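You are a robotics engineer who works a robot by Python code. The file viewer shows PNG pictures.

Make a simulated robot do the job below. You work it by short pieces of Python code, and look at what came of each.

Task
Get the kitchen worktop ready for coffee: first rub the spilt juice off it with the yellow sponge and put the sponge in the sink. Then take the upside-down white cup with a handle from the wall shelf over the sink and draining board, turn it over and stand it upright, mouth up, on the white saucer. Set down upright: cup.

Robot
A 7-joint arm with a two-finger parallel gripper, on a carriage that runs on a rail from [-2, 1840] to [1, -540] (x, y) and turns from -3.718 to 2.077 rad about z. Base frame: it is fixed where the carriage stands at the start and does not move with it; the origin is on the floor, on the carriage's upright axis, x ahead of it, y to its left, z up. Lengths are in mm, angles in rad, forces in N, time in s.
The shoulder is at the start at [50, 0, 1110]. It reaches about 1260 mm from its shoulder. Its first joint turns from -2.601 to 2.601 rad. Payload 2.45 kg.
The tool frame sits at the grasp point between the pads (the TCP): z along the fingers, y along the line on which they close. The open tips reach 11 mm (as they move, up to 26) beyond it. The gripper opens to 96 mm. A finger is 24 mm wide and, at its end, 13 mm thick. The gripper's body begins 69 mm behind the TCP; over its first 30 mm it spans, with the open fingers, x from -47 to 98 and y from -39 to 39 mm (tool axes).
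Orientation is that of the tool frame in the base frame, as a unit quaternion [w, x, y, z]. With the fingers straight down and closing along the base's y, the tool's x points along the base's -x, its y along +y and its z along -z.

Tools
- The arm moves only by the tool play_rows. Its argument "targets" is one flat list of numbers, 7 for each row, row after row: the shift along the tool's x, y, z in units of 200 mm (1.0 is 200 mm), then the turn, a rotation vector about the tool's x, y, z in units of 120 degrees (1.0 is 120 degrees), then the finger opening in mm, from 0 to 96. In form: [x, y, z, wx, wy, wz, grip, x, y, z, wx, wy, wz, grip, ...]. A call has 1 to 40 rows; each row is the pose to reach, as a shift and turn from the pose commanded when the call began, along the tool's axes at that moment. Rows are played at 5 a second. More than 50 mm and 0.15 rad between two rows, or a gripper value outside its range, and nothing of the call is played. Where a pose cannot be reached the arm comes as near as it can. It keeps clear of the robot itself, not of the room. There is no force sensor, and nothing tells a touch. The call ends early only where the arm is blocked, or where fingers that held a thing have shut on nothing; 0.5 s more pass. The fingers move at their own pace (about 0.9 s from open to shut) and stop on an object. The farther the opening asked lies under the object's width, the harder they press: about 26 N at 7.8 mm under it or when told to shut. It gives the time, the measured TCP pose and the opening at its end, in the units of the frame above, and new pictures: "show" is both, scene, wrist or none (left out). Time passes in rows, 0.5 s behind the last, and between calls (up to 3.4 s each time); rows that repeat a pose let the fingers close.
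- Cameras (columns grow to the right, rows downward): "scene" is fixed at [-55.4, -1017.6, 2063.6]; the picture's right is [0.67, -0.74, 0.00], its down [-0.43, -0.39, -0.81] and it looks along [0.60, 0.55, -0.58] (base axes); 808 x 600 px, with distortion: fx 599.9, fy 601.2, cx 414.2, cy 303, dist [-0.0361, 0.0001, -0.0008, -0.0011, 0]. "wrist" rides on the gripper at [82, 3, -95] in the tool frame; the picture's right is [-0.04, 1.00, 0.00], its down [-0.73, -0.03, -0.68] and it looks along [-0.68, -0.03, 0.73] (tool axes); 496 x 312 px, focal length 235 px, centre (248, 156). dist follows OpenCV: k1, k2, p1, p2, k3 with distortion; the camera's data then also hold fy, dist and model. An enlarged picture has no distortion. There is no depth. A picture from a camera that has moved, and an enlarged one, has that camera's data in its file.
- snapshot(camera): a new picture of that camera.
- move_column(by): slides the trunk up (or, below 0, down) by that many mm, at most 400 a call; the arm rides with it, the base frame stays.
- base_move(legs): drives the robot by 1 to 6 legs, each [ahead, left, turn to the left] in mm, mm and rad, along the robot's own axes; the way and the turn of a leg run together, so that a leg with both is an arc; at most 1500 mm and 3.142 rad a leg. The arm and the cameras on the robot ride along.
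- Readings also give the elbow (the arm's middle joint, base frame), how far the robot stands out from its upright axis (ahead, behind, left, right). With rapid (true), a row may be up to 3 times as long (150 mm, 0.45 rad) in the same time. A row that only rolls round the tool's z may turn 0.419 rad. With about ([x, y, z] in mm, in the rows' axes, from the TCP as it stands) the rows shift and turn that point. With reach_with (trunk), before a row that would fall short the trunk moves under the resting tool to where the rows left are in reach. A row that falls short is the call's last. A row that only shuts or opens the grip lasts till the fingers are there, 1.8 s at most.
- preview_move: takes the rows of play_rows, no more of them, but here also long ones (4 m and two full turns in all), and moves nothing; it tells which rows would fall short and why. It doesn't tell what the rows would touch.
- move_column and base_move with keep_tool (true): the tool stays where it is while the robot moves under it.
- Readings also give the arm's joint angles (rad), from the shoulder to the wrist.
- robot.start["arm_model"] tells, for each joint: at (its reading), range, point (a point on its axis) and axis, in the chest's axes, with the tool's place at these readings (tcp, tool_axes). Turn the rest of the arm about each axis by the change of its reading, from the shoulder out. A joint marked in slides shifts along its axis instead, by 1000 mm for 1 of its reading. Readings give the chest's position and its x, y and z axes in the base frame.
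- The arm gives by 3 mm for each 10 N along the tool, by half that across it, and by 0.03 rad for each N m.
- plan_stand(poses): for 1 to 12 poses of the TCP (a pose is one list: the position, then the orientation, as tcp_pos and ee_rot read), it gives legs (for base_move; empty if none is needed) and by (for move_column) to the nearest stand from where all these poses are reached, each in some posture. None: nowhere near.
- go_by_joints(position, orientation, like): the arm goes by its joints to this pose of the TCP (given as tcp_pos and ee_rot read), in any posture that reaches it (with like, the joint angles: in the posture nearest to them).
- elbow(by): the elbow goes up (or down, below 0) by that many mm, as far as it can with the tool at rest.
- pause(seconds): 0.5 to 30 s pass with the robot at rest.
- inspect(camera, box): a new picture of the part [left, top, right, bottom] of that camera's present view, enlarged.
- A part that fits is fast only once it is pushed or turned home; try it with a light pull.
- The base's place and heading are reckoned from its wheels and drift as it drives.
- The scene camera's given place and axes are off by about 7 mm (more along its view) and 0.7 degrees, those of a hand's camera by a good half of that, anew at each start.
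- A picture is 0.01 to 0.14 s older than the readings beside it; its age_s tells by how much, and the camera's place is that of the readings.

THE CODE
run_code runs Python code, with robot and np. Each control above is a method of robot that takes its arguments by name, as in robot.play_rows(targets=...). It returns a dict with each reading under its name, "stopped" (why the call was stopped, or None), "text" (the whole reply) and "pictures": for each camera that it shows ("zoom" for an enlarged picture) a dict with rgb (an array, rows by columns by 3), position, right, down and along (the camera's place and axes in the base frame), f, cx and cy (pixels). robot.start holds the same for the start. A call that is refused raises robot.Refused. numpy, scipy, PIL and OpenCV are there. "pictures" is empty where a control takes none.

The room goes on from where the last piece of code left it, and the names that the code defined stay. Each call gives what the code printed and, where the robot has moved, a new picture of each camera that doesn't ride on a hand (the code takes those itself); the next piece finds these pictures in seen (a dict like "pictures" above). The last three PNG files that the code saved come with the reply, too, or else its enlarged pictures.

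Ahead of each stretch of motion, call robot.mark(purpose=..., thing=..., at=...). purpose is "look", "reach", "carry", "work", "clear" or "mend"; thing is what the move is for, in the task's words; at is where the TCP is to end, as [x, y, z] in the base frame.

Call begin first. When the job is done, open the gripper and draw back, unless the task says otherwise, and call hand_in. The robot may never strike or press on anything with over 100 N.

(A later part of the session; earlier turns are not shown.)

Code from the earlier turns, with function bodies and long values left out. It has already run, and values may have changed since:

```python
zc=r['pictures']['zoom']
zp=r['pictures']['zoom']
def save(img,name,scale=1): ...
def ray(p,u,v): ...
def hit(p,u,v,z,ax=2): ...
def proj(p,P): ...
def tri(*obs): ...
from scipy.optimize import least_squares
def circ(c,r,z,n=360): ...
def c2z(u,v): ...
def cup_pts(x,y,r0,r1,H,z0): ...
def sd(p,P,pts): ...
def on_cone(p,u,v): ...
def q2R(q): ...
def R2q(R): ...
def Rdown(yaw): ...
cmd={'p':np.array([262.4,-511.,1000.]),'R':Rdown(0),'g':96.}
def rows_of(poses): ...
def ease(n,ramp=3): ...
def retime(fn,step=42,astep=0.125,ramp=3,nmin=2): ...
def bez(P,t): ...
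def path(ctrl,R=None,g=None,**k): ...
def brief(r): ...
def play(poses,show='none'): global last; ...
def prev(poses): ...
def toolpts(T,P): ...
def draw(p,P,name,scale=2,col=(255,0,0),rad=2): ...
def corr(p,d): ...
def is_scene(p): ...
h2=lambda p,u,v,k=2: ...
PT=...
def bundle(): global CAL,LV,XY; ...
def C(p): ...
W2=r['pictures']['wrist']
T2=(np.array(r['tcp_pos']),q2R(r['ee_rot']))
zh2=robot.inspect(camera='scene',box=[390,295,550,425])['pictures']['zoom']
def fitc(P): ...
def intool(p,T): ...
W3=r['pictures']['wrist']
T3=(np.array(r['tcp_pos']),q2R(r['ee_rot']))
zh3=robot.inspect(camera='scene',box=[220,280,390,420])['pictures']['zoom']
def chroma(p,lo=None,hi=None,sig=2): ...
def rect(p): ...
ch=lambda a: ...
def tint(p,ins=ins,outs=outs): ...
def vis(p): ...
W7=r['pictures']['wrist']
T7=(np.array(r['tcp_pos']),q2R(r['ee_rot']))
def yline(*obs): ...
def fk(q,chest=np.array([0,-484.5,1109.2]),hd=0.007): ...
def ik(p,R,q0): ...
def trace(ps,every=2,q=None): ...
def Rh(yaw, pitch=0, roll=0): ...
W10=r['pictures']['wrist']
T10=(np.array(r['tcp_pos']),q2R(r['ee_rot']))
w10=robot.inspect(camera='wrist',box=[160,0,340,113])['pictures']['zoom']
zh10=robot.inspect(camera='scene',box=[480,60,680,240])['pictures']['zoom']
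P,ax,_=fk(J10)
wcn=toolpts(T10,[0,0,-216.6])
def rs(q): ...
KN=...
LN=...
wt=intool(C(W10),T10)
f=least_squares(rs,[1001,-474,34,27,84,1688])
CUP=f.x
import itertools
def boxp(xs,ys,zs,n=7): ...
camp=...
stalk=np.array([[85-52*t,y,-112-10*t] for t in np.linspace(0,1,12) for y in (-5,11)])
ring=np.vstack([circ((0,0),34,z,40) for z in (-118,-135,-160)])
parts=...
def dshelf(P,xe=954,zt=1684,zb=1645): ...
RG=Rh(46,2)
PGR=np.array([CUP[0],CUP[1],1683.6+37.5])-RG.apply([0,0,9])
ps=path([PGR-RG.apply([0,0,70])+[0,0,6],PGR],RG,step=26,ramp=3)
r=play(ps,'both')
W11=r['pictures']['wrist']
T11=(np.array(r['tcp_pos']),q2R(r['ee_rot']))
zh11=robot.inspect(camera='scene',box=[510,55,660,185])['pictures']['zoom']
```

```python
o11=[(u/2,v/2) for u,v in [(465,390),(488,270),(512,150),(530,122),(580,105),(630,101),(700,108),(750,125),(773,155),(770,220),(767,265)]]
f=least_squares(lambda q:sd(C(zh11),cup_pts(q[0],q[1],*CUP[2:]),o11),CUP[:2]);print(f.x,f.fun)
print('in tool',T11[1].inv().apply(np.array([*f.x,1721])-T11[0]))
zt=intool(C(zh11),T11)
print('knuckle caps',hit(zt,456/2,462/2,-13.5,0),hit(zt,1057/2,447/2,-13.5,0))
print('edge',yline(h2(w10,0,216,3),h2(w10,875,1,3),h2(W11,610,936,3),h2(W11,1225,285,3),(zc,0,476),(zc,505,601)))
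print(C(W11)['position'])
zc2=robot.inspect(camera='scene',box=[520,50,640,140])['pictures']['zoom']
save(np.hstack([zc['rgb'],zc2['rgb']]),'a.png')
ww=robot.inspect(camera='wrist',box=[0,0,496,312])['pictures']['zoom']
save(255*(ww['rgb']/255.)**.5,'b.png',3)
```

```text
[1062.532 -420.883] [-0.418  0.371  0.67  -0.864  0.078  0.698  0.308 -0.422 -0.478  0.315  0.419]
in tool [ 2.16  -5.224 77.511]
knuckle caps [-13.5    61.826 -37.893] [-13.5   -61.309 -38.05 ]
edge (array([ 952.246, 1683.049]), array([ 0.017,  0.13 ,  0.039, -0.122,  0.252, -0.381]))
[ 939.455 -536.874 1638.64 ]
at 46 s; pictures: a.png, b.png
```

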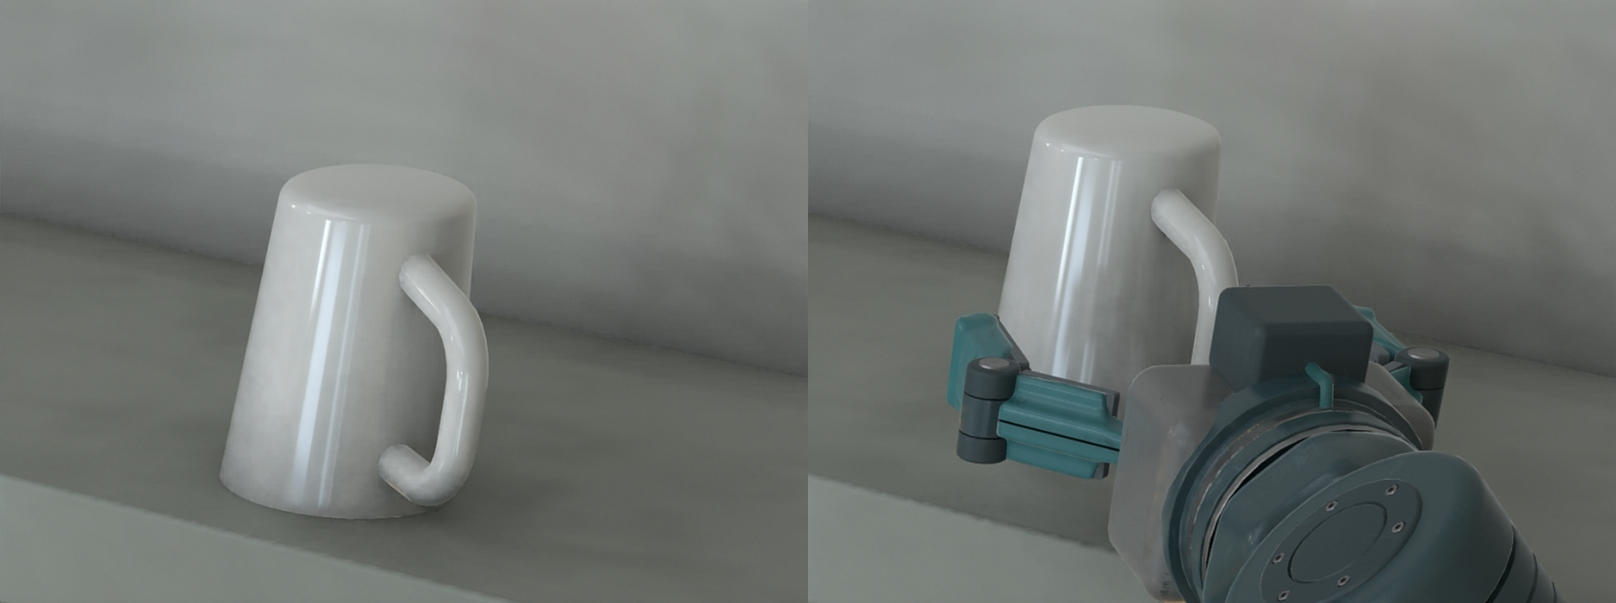

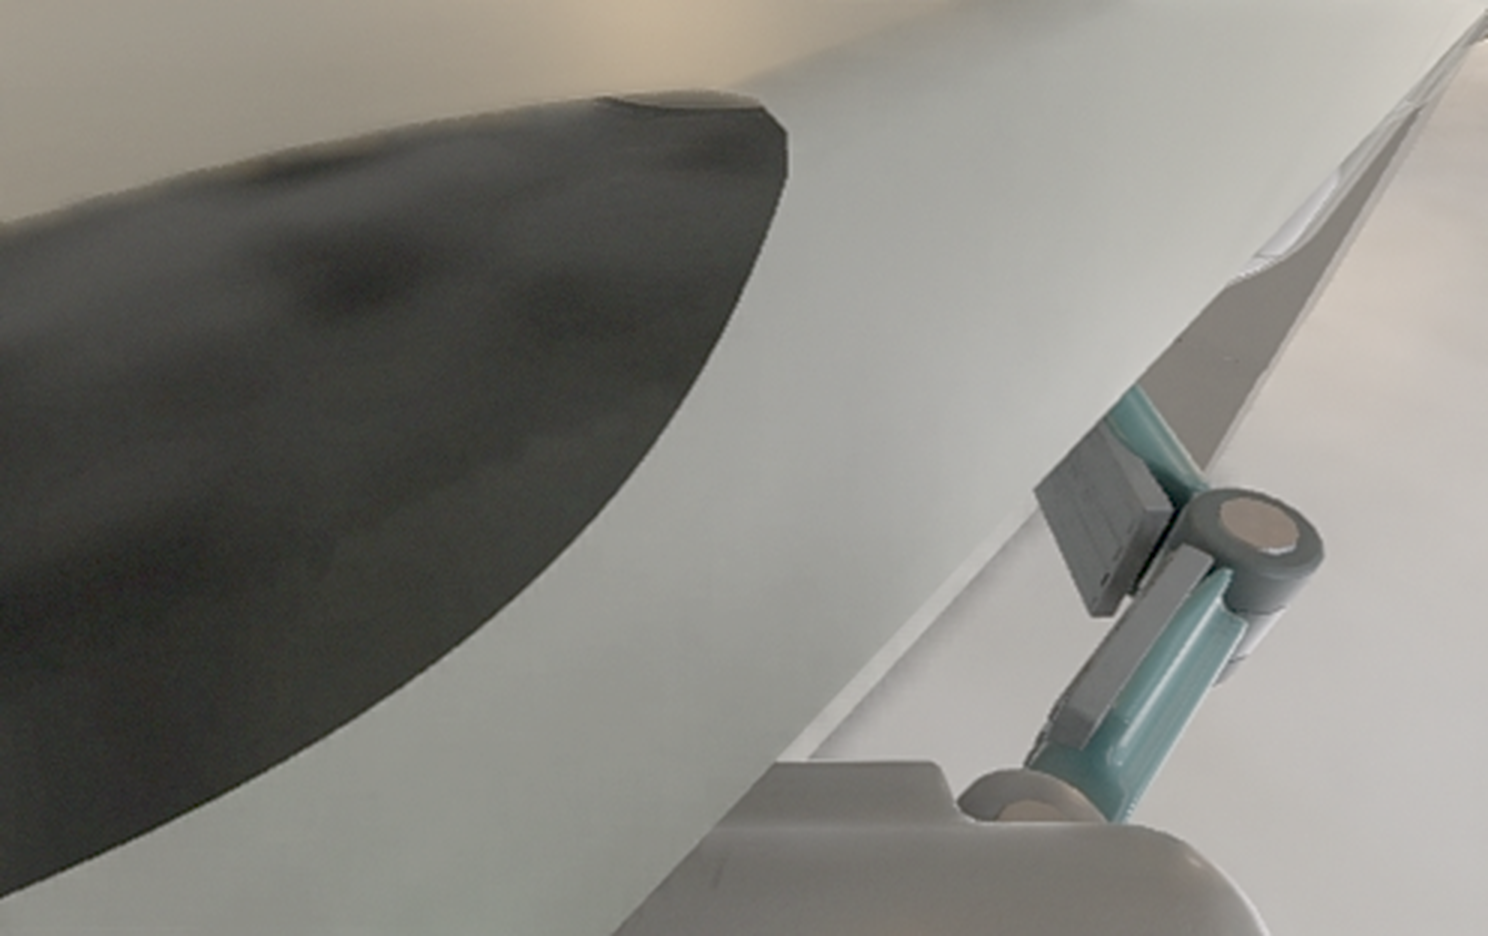

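```python
CUP2=np.r_[f.x,CUP[2:]]
def cone_az(p,u,v,c):
    o,d=ray(C(p),u,v);t=np.arange(30,1600,.05);P=o+t[:,None]*d
    rr=np.hypot(P[:,0]-c[0],P[:,1]-c[1])-(c[2]+(c[3]-c[2])*(P[:,2]-c[5])/(c[4]-4))
    P=P[np.argmax(rr<0)];return round(np.degrees(np.arctan2(P[1]-c[1],P[0]-c[0])),1),round(P[2]-c[5],1)
print('old',cone_az(zc,*c2z(626,405),CUP),'new',cone_az(zh11,676/2,248/2,CUP2))
def bar(p,u,v,c,rr=61.5):
    o,d=ray(C(p),u,v);t=np.arange(30,1600,.05);P=o+t[:,None]*d
    P=P[np.argmax(np.hypot(P[:,0]-c[0],P[:,1]-c[1])<rr)];return P,np.degrees(np.arctan2(P[1]-c[1],P[0]-c[0]))
print(bar(zc,*c2z(832,680),CUP),bar(zh11,770/2,350/2,CUP2))
print('dark disc',[hit(C(W11),u/3,v/3,1643) for u,v in [(0,893),(300,740),(560,550),(720,345),(788,170),(300,145)]])
print('lamp',[hit(C(zh10),845/2,668/2,z) for z in (1643,1635,1620)],[hit(C(zh10),642/2,700/2,z) for z in (1600,1580,1560)])
HB=np.array([CUP2[0]+62*np.cos(np.radians(-123)),CUP2[1]+62*np.sin(np.radians(-123)),1721.]);print(HB,T11[1].inv().apply(HB-T11[0]))
for psi,al,dz,d in [(46,2,0,8),(40,2,0,8),(35,2,0,8),(30,2,0,8),(35,0,0,8),(35,2,0,10),(25,2,0,8)]:
    R=Rh(psi,al);p=HB+[0,0,dz]-R.apply([0,0,d])
    print(psi,al,dz,d,p,{k:round(float(dshelf(toolpts((p,R),v),952,1683.5)),1) for k,v in parts.items()})
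print('now',{k:round(float(dshelf(toolpts(T11,v),952,1683.5)),1) for k,v in parts.items()})
# finger linkage: knuckle place against opening
for W,T,g,uv in [(W10,T10,96,(1260,524)),(W2,T2,53.9,(1050,460)),(W3,T3,46.9,(1019,455)),(W7,T7,43.6,(1008,453))]: print(g,hit(intool(C(W),T),uv[0]/3,uv[1]/3,13.5,0))
```

```text
old (np.float64(-133.9), np.float64(67.6)) new (np.float64(-132.7), np.float64(66.8))
(array([ 976.791, -520.554, 1735.214]), np.float64(-122.626046216059)) (array([1030.352, -473.258, 1737.945]), np.float64(-121.56702313076434))
dark disc [array([ 943.379, -539.138, 1643.   ]), array([ 943.035, -537.584, 1643.   ]), array([ 943.099, -535.502, 1643.   ]), array([ 944.175, -532.684, 1643.   ]), array([ 946.729, -528.767, 1643.   ]), array([ 954.081, -533.372, 1643.   ])]
lamp [array([ 955.959, -540.848, 1643.   ]), array([ 975.184, -531.9  , 1635.   ]), array([1011.231, -515.122, 1620.   ])] [array([ 995.202, -458.898, 1600.   ]), array([1040.497, -435.066, 1580.   ]), array([1085.791, -411.234, 1560.   ])]
[1028.764 -472.88  1721.   ] [  0.388 -17.299  16.724]
46 2 0 8 [1023.211 -478.631 1720.721] {'body': 7.0, 'palm': 12.4, 'box': 58.3, 'cam': 4.0, 'stalk': 3.1, 'ring': 2.4}
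40 2 0 8 [1022.64  -478.019 1720.721] {'body': 7.0, 'palm': 12.4, 'box': 58.5, 'cam': 5.3, 'stalk': 11.9, 'ring': 8.3}
35 2 0 8 [1022.215 -477.466 1720.721] {'body': 7.3, 'palm': 12.4, 'box': 58.8, 'cam': 10.4, 'stalk': 18.3, 'ring': 15.1}
30 2 0 8 [1021.841 -476.878 1720.721] {'body': 7.6, 'palm': 12.4, 'box': 59.1, 'cam': 14.9, 'stalk': 24.2, 'ring': 21.6}
35 0 0 8 [1022.211 -477.469 1721.   ] {'body': 11.5, 'palm': 15.5, 'box': 62.5, 'cam': 10.0, 'stalk': 19.9, 'ring': 18.0}
35 2 0 10 [1020.578 -478.612 1720.651] {'body': 7.3, 'palm': 12.4, 'box': 58.8, 'cam': 11.7, 'stalk': 19.9, 'ring': 16.3}
25 2 0 8 [1021.518 -476.259 1720.721] {'body': 8.0, 'palm': 12.4, 'box': 59.3, 'cam': 18.8, 'stalk': 29.3, 'ring': 27.9}
now {'body': 8.1, 'palm': 13.1, 'box': 59.7, 'cam': 13.5, 'stalk': 21.7, 'ring': 15.5}
96 [ 13.5    63.015 -35.812]
53.9 [ 13.5    40.901 -21.732]
46.9 [ 13.5    36.908 -19.03 ]
43.6 [ 13.5    35.656 -20.051]
at 46 s; pictures: none, as the robot has not moved
```

```python
HB=np.array([1029.6,-473.3,1722.]);RH=Rh(33,1);PH=HB-RH.apply([0,0,12])
print({k:round(float(dshelf(toolpts((PH,RH),v),952,1683.5)),1) for k,v in parts.items()})
robot.mark(purpose='mend',thing='white cup',at=list(PH))
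ps=path([PH-[.5,1.2,0]],RH,g=56,step=10,astep=.08,ramp=2)
ps+=[(ps[-1][0],RH,5)]
r=play(ps,'both');W12=r['pictures']['wrist'];T12=(np.array(r['tcp_pos']),q2R(r['ee_rot']))
save(W12['rgb'],'b.png',2)
zh12=robot.inspect(camera='scene',box=[510,55,660,185])['pictures']['zoom'];save(zh12['rgb'],'h.png',2)
```

```text
{'body': 10.5, 'palm': 14.9, 'box': 61.7, 'cam': 13.6, 'stalk': 23.9, 'ring': 21.8}
stopped None
time_s 48.6
tcp_pos [1019.5, -480.1, 1721.8]
ee_rot [0.684, -0.2, 0.672, 0.201]
opening 10.9
joint angles [0.148, 2.224, 0.272, 0.269, 0.976, -0.915, -0.723]
chest position [0.2, -484.6, 1109.1]
robot x, y, heading [0.4, -488.5, 0.007]
err [0.463 0.935 0.009] [-0.19  -0.07  -0.053]
at 49 s; pictures: scene, b.png, h.png
```

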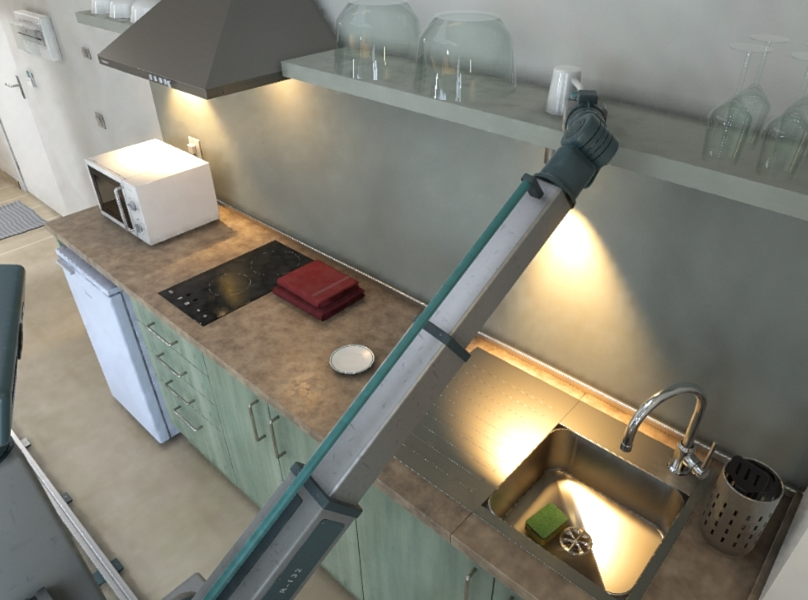

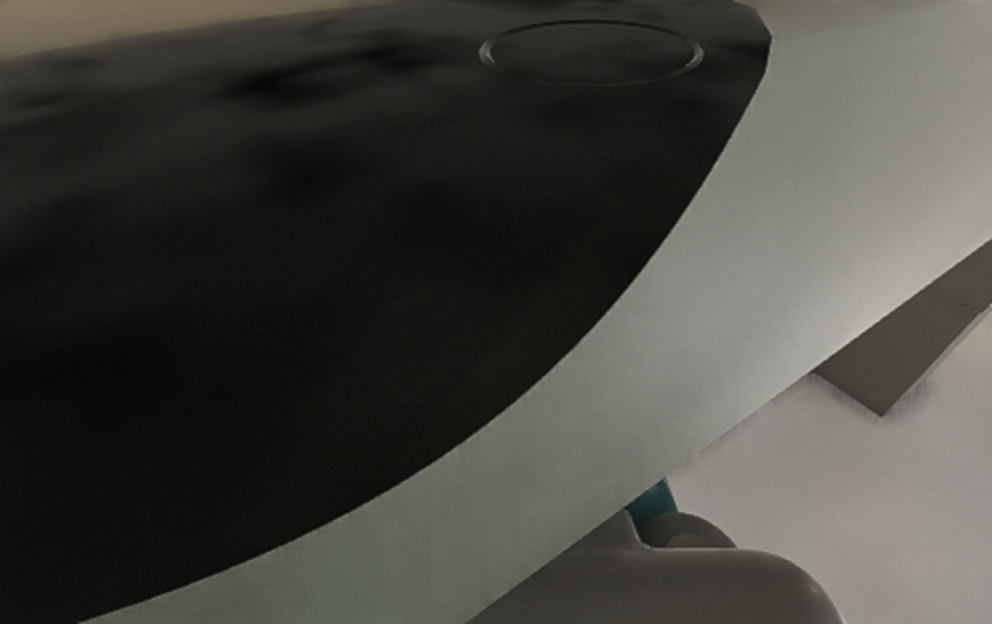

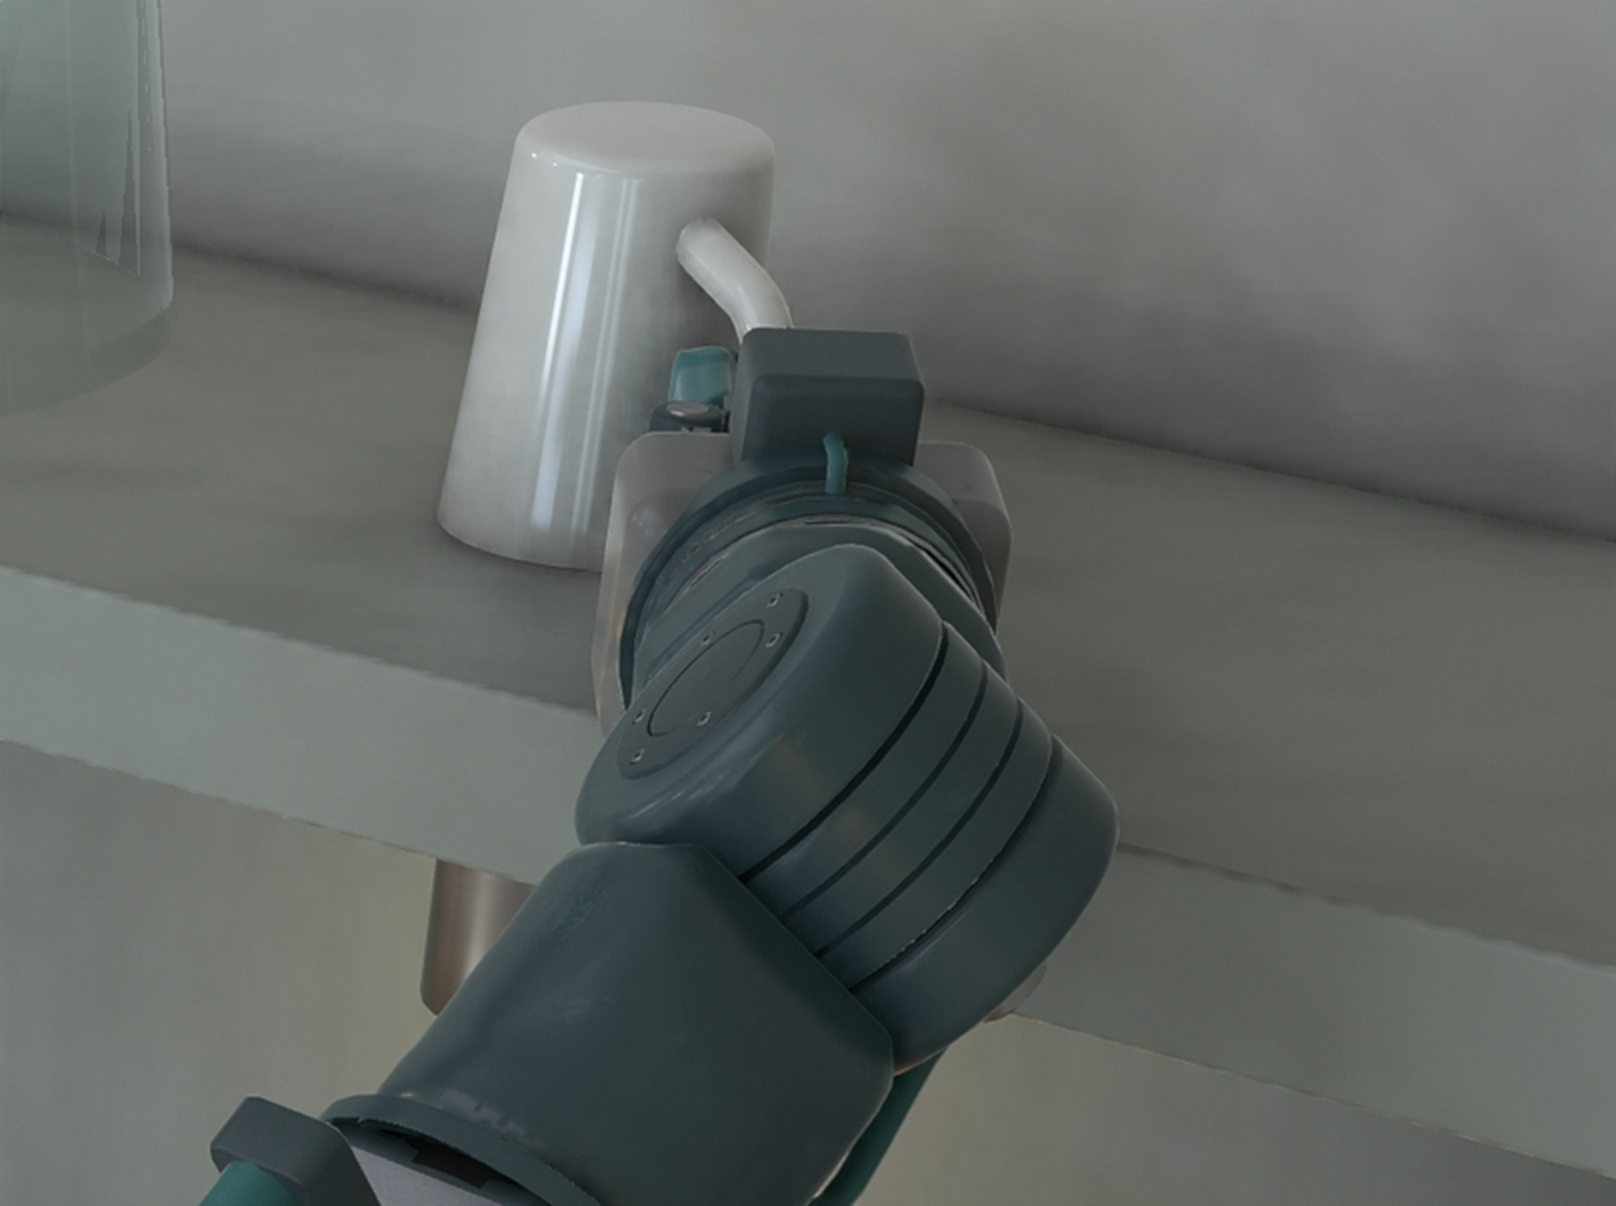

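```python
PT2=cmd['p']+[-57,-49,0.5]
robot.mark(purpose='mend',thing='white cup',at=list(PT2))
ps=path([(cmd['p']+PT2)/2+[0,0,2],PT2],step=16,ramp=2)
r=play(ps,'both');W13=r['pictures']['wrist'];T13=(np.array(r['tcp_pos']),q2R(r['ee_rot']))
CUP3=CUP2.copy();CUP3[:2]+=(T13[0]-T12[0])[:2];print(CUP3)
draw(C(W13),np.vstack([cup_pts(*CUP3)[::6],[[952.3,y,1683] for y in range(-600,-400,5)]]),'b.png',3,rad=1)
zh13=robot.inspect(camera='scene',box=[510,55,660,185])['pictures']['zoom'];draw(C(zh13),cup_pts(*CUP3)[::6],'h.png',2,rad=1)
```

```text
stopped None
time_s 50.4
tcp_pos [962.1, -529.8, 1722.4]
ee_rot [0.683, -0.2, 0.673, 0.201]
opening 10.9
joint angles [0.225, 2.253, 0.255, 0.251, 1.026, -0.986, -0.728]
chest position [0.3, -484.6, 1109.1]
robot x, y, heading [0.4, -488.5, 0.007]
err [0.063 0.235 0.109] [-0.236  0.085 -0.053]
[1005.132 -470.583   33.776   27.272   84.25  1683.856]
at 50 s; pictures: scene, b.png, h.png
```

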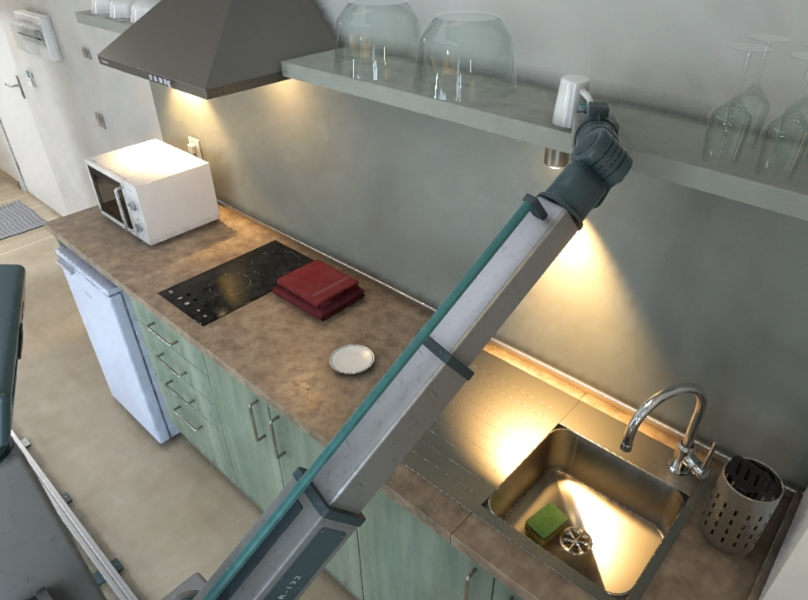

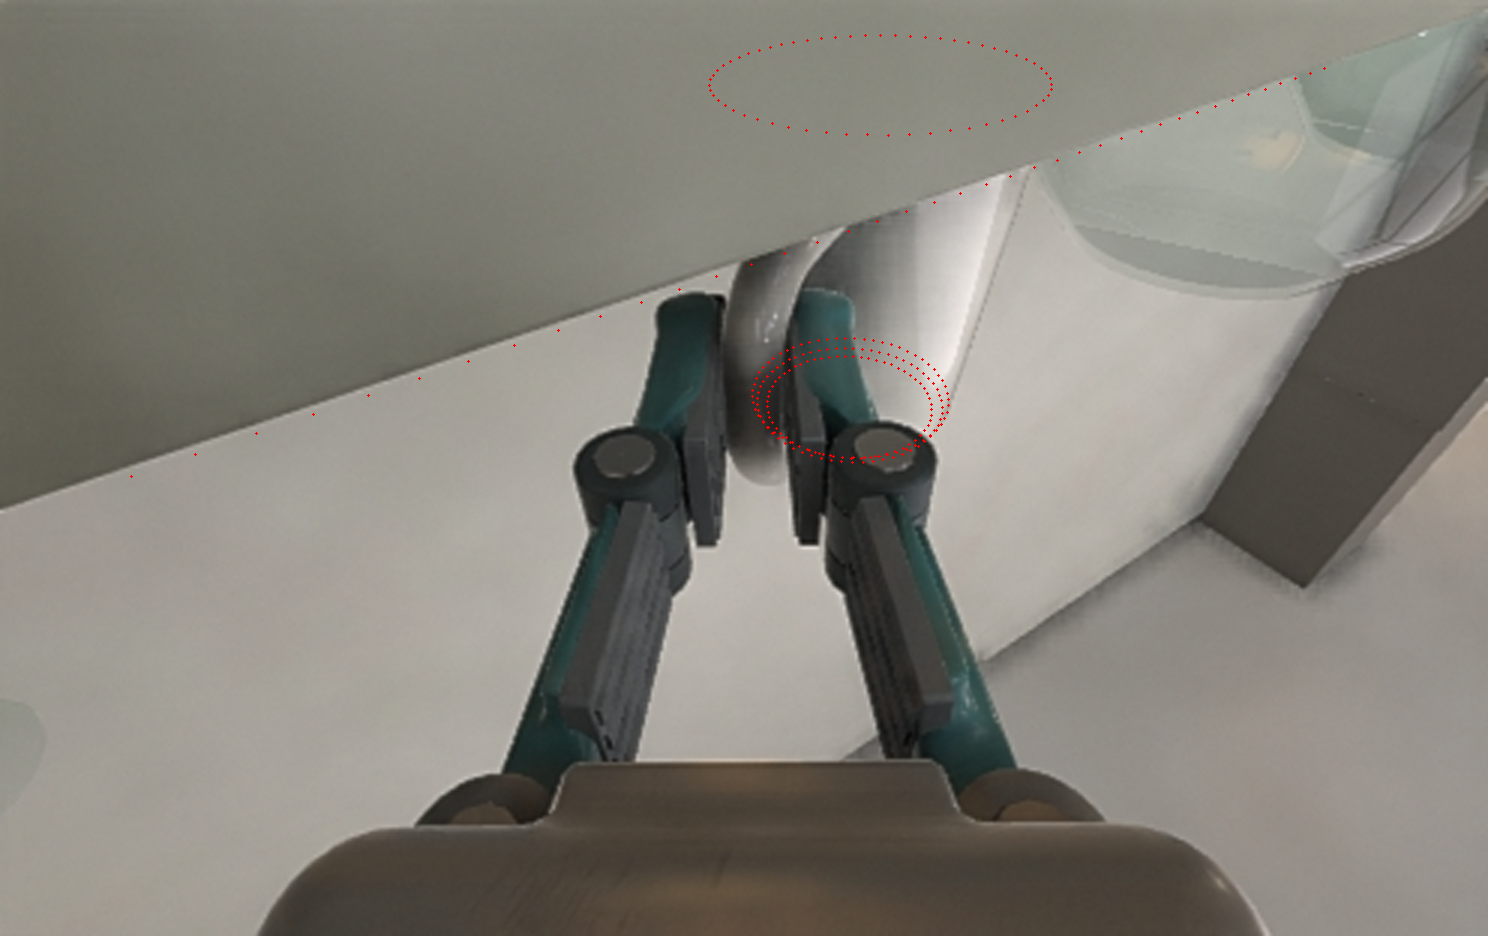

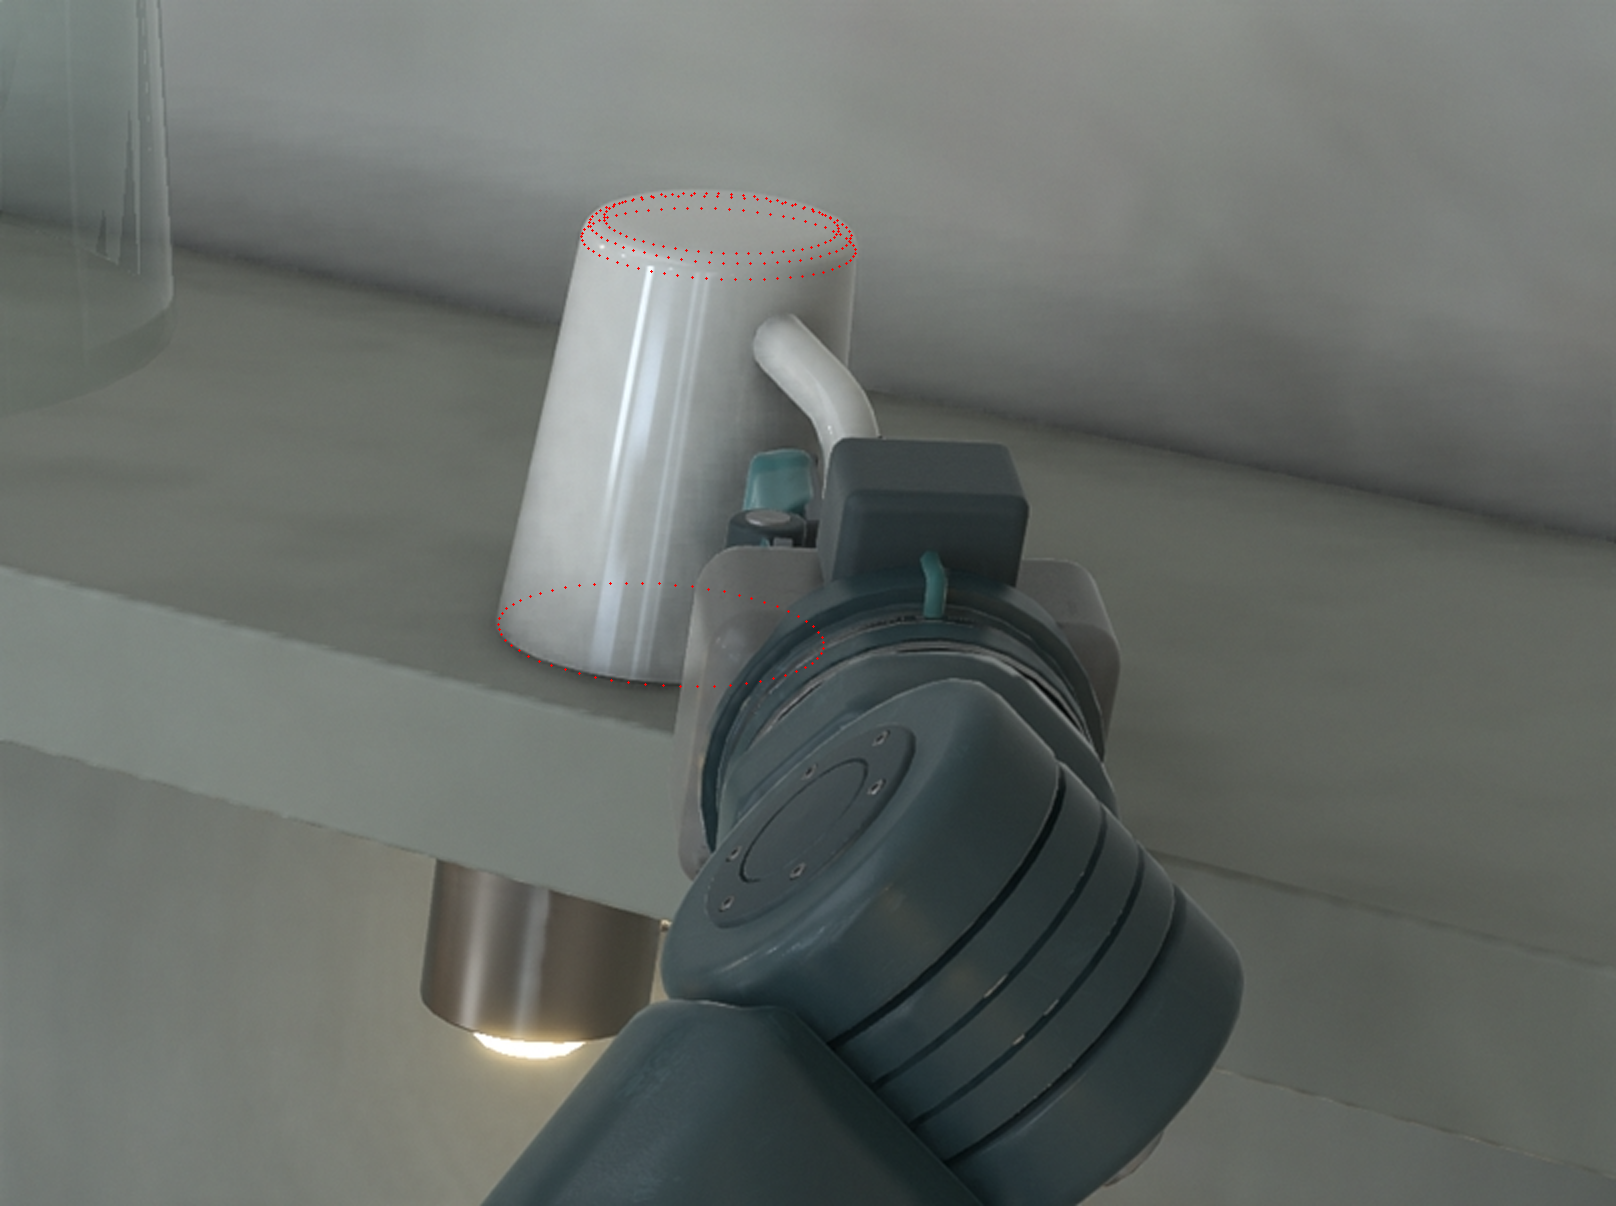

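```python
RG=Rh(49,2);PGR=np.array([1005.3,-470.4,1683.6+37.])-RG.apply([0,0,9])
print({k:round(float(dshelf(toolpts((PGR,RG),v),952,1683.5)),1) for k,v in parts.items()})
robot.mark(purpose='mend',thing='white cup',at=list(PGR))
PM=PGR-RG.apply([0,0,32])
ps=[(cmd['p']-[0,0,.7],cmd['R'],96)]+path([PM],RG,g=96,step=14,astep=.1,ramp=2)
for p,R,g in ps: print(R.inv().apply(np.array([1005.3,-470.4,1721])-p))
r=play(ps,'both');W14=r['pictures']['wrist'];T14=(np.array(r['tcp_pos']),q2R(r['ee_rot']))
draw(C(W14),np.vstack([cup_pts(*CUP3)[::6],[[952.3,y,1683] for y in range(-600,-400,5)]]),'b.png',3,rad=1)
zh14=robot.inspect(camera='scene',box=[510,55,660,185])['pictures']['zoom'];draw(C(zh14),cup_pts(*CUP3)[::6],'h.png',2,rad=1)
```

```text
{'body': 6.7, 'palm': 12.0, 'box': 58.6, 'cam': 14.4, 'stalk': 22.1, 'ring': 14.2}
[ 1.791 26.451 68.742]
[ 2.149 21.596 65.382]
[ 1.207 11.164 56.163]
[ 0.103  2.804 45.646]
[-0.4   -0.    41.014]
stopped None
time_s 53.0
tcp_pos [977.9, -501.6, 1719.5]
ee_rot [0.653, -0.289, 0.634, 0.297]
opening 95.5
joint angles [0.23, 2.213, 0.276, 0.272, 1.288, -1.166, -0.88]
chest position [0.2, -484.6, 1109.1]
robot x, y, heading [0.4, -488.5, 0.007]
err [-0.518 -0.276  0.331] [-0.281  0.181 -0.039]
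at 53 s; pictures: scene, b.png, h.png
```

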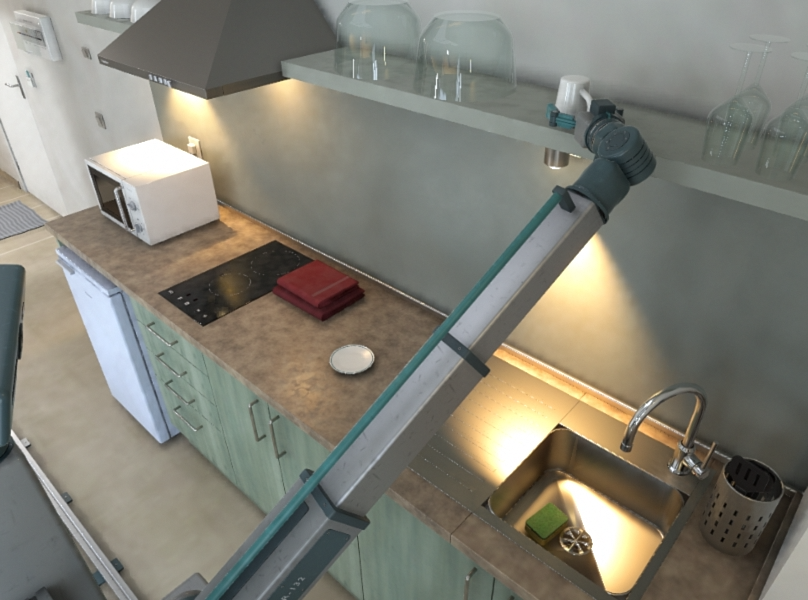

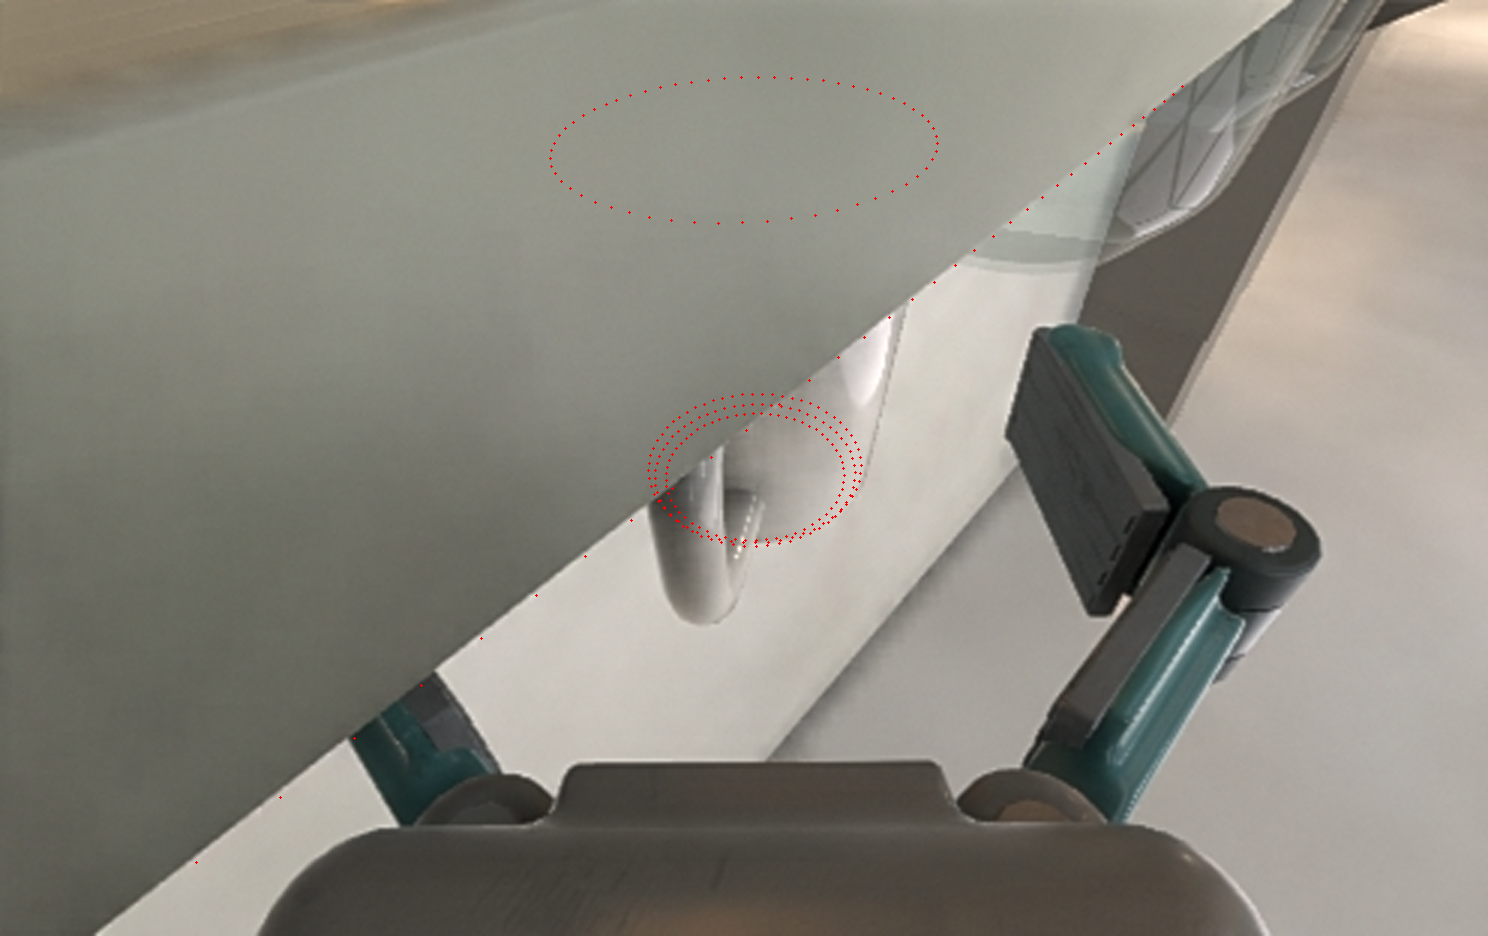

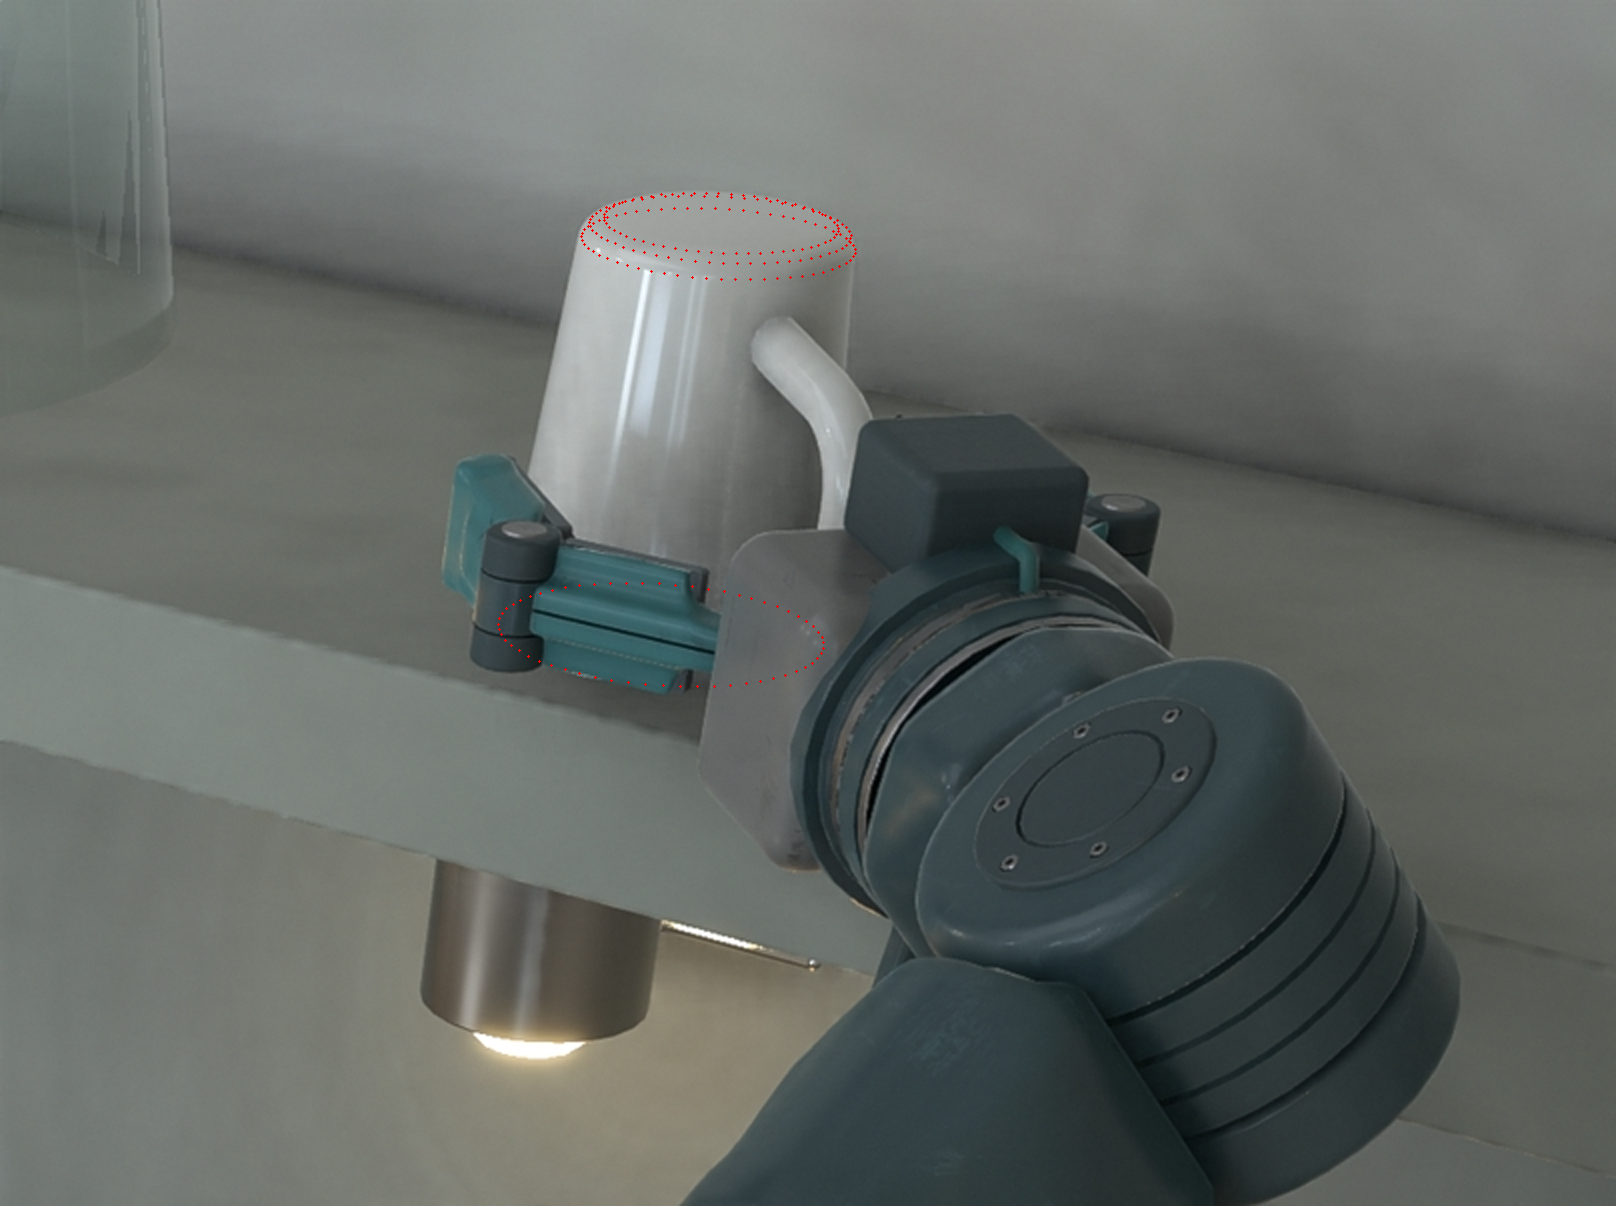

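```python
robot.mark(purpose='reach',thing='white cup',at=list(PGR))
ps=path([PGR-RG.apply([0,0,.5])],RG,g=86,step=14,ramp=2)
ps+=[(ps[-1][0],RG,50)]
r=play(ps,'both');W15=r['pictures']['wrist'];T15=(np.array(r['tcp_pos']),q2R(r['ee_rot']))
draw(C(W15),np.vstack([cup_pts(*CUP3)[::6],[[952.3,y,1683] for y in range(-600,-400,5)]]),'b.png',2,rad=1)
zh15=robot.inspect(camera='scene',box=[510,55,660,185])['pictures']['zoom'];draw(C(zh15),cup_pts(*CUP3)[::6],'h.png',2,rad=1)
```

```text
stopped None
time_s 55.0
tcp_pos [999.2, -477.7, 1720.7]
ee_rot [0.653, -0.289, 0.634, 0.298]
opening 63.4
joint angles [0.197, 2.204, 0.283, 0.278, 1.267, -1.138, -0.878]
chest position [0.1, -484.6, 1109.1]
robot x, y, heading [0.4, -488.5, 0.007]
err [ 0.129 -0.135  0.432] [-0.208  0.213  0.036]
at 55 s; pictures: scene, b.png, h.png
```

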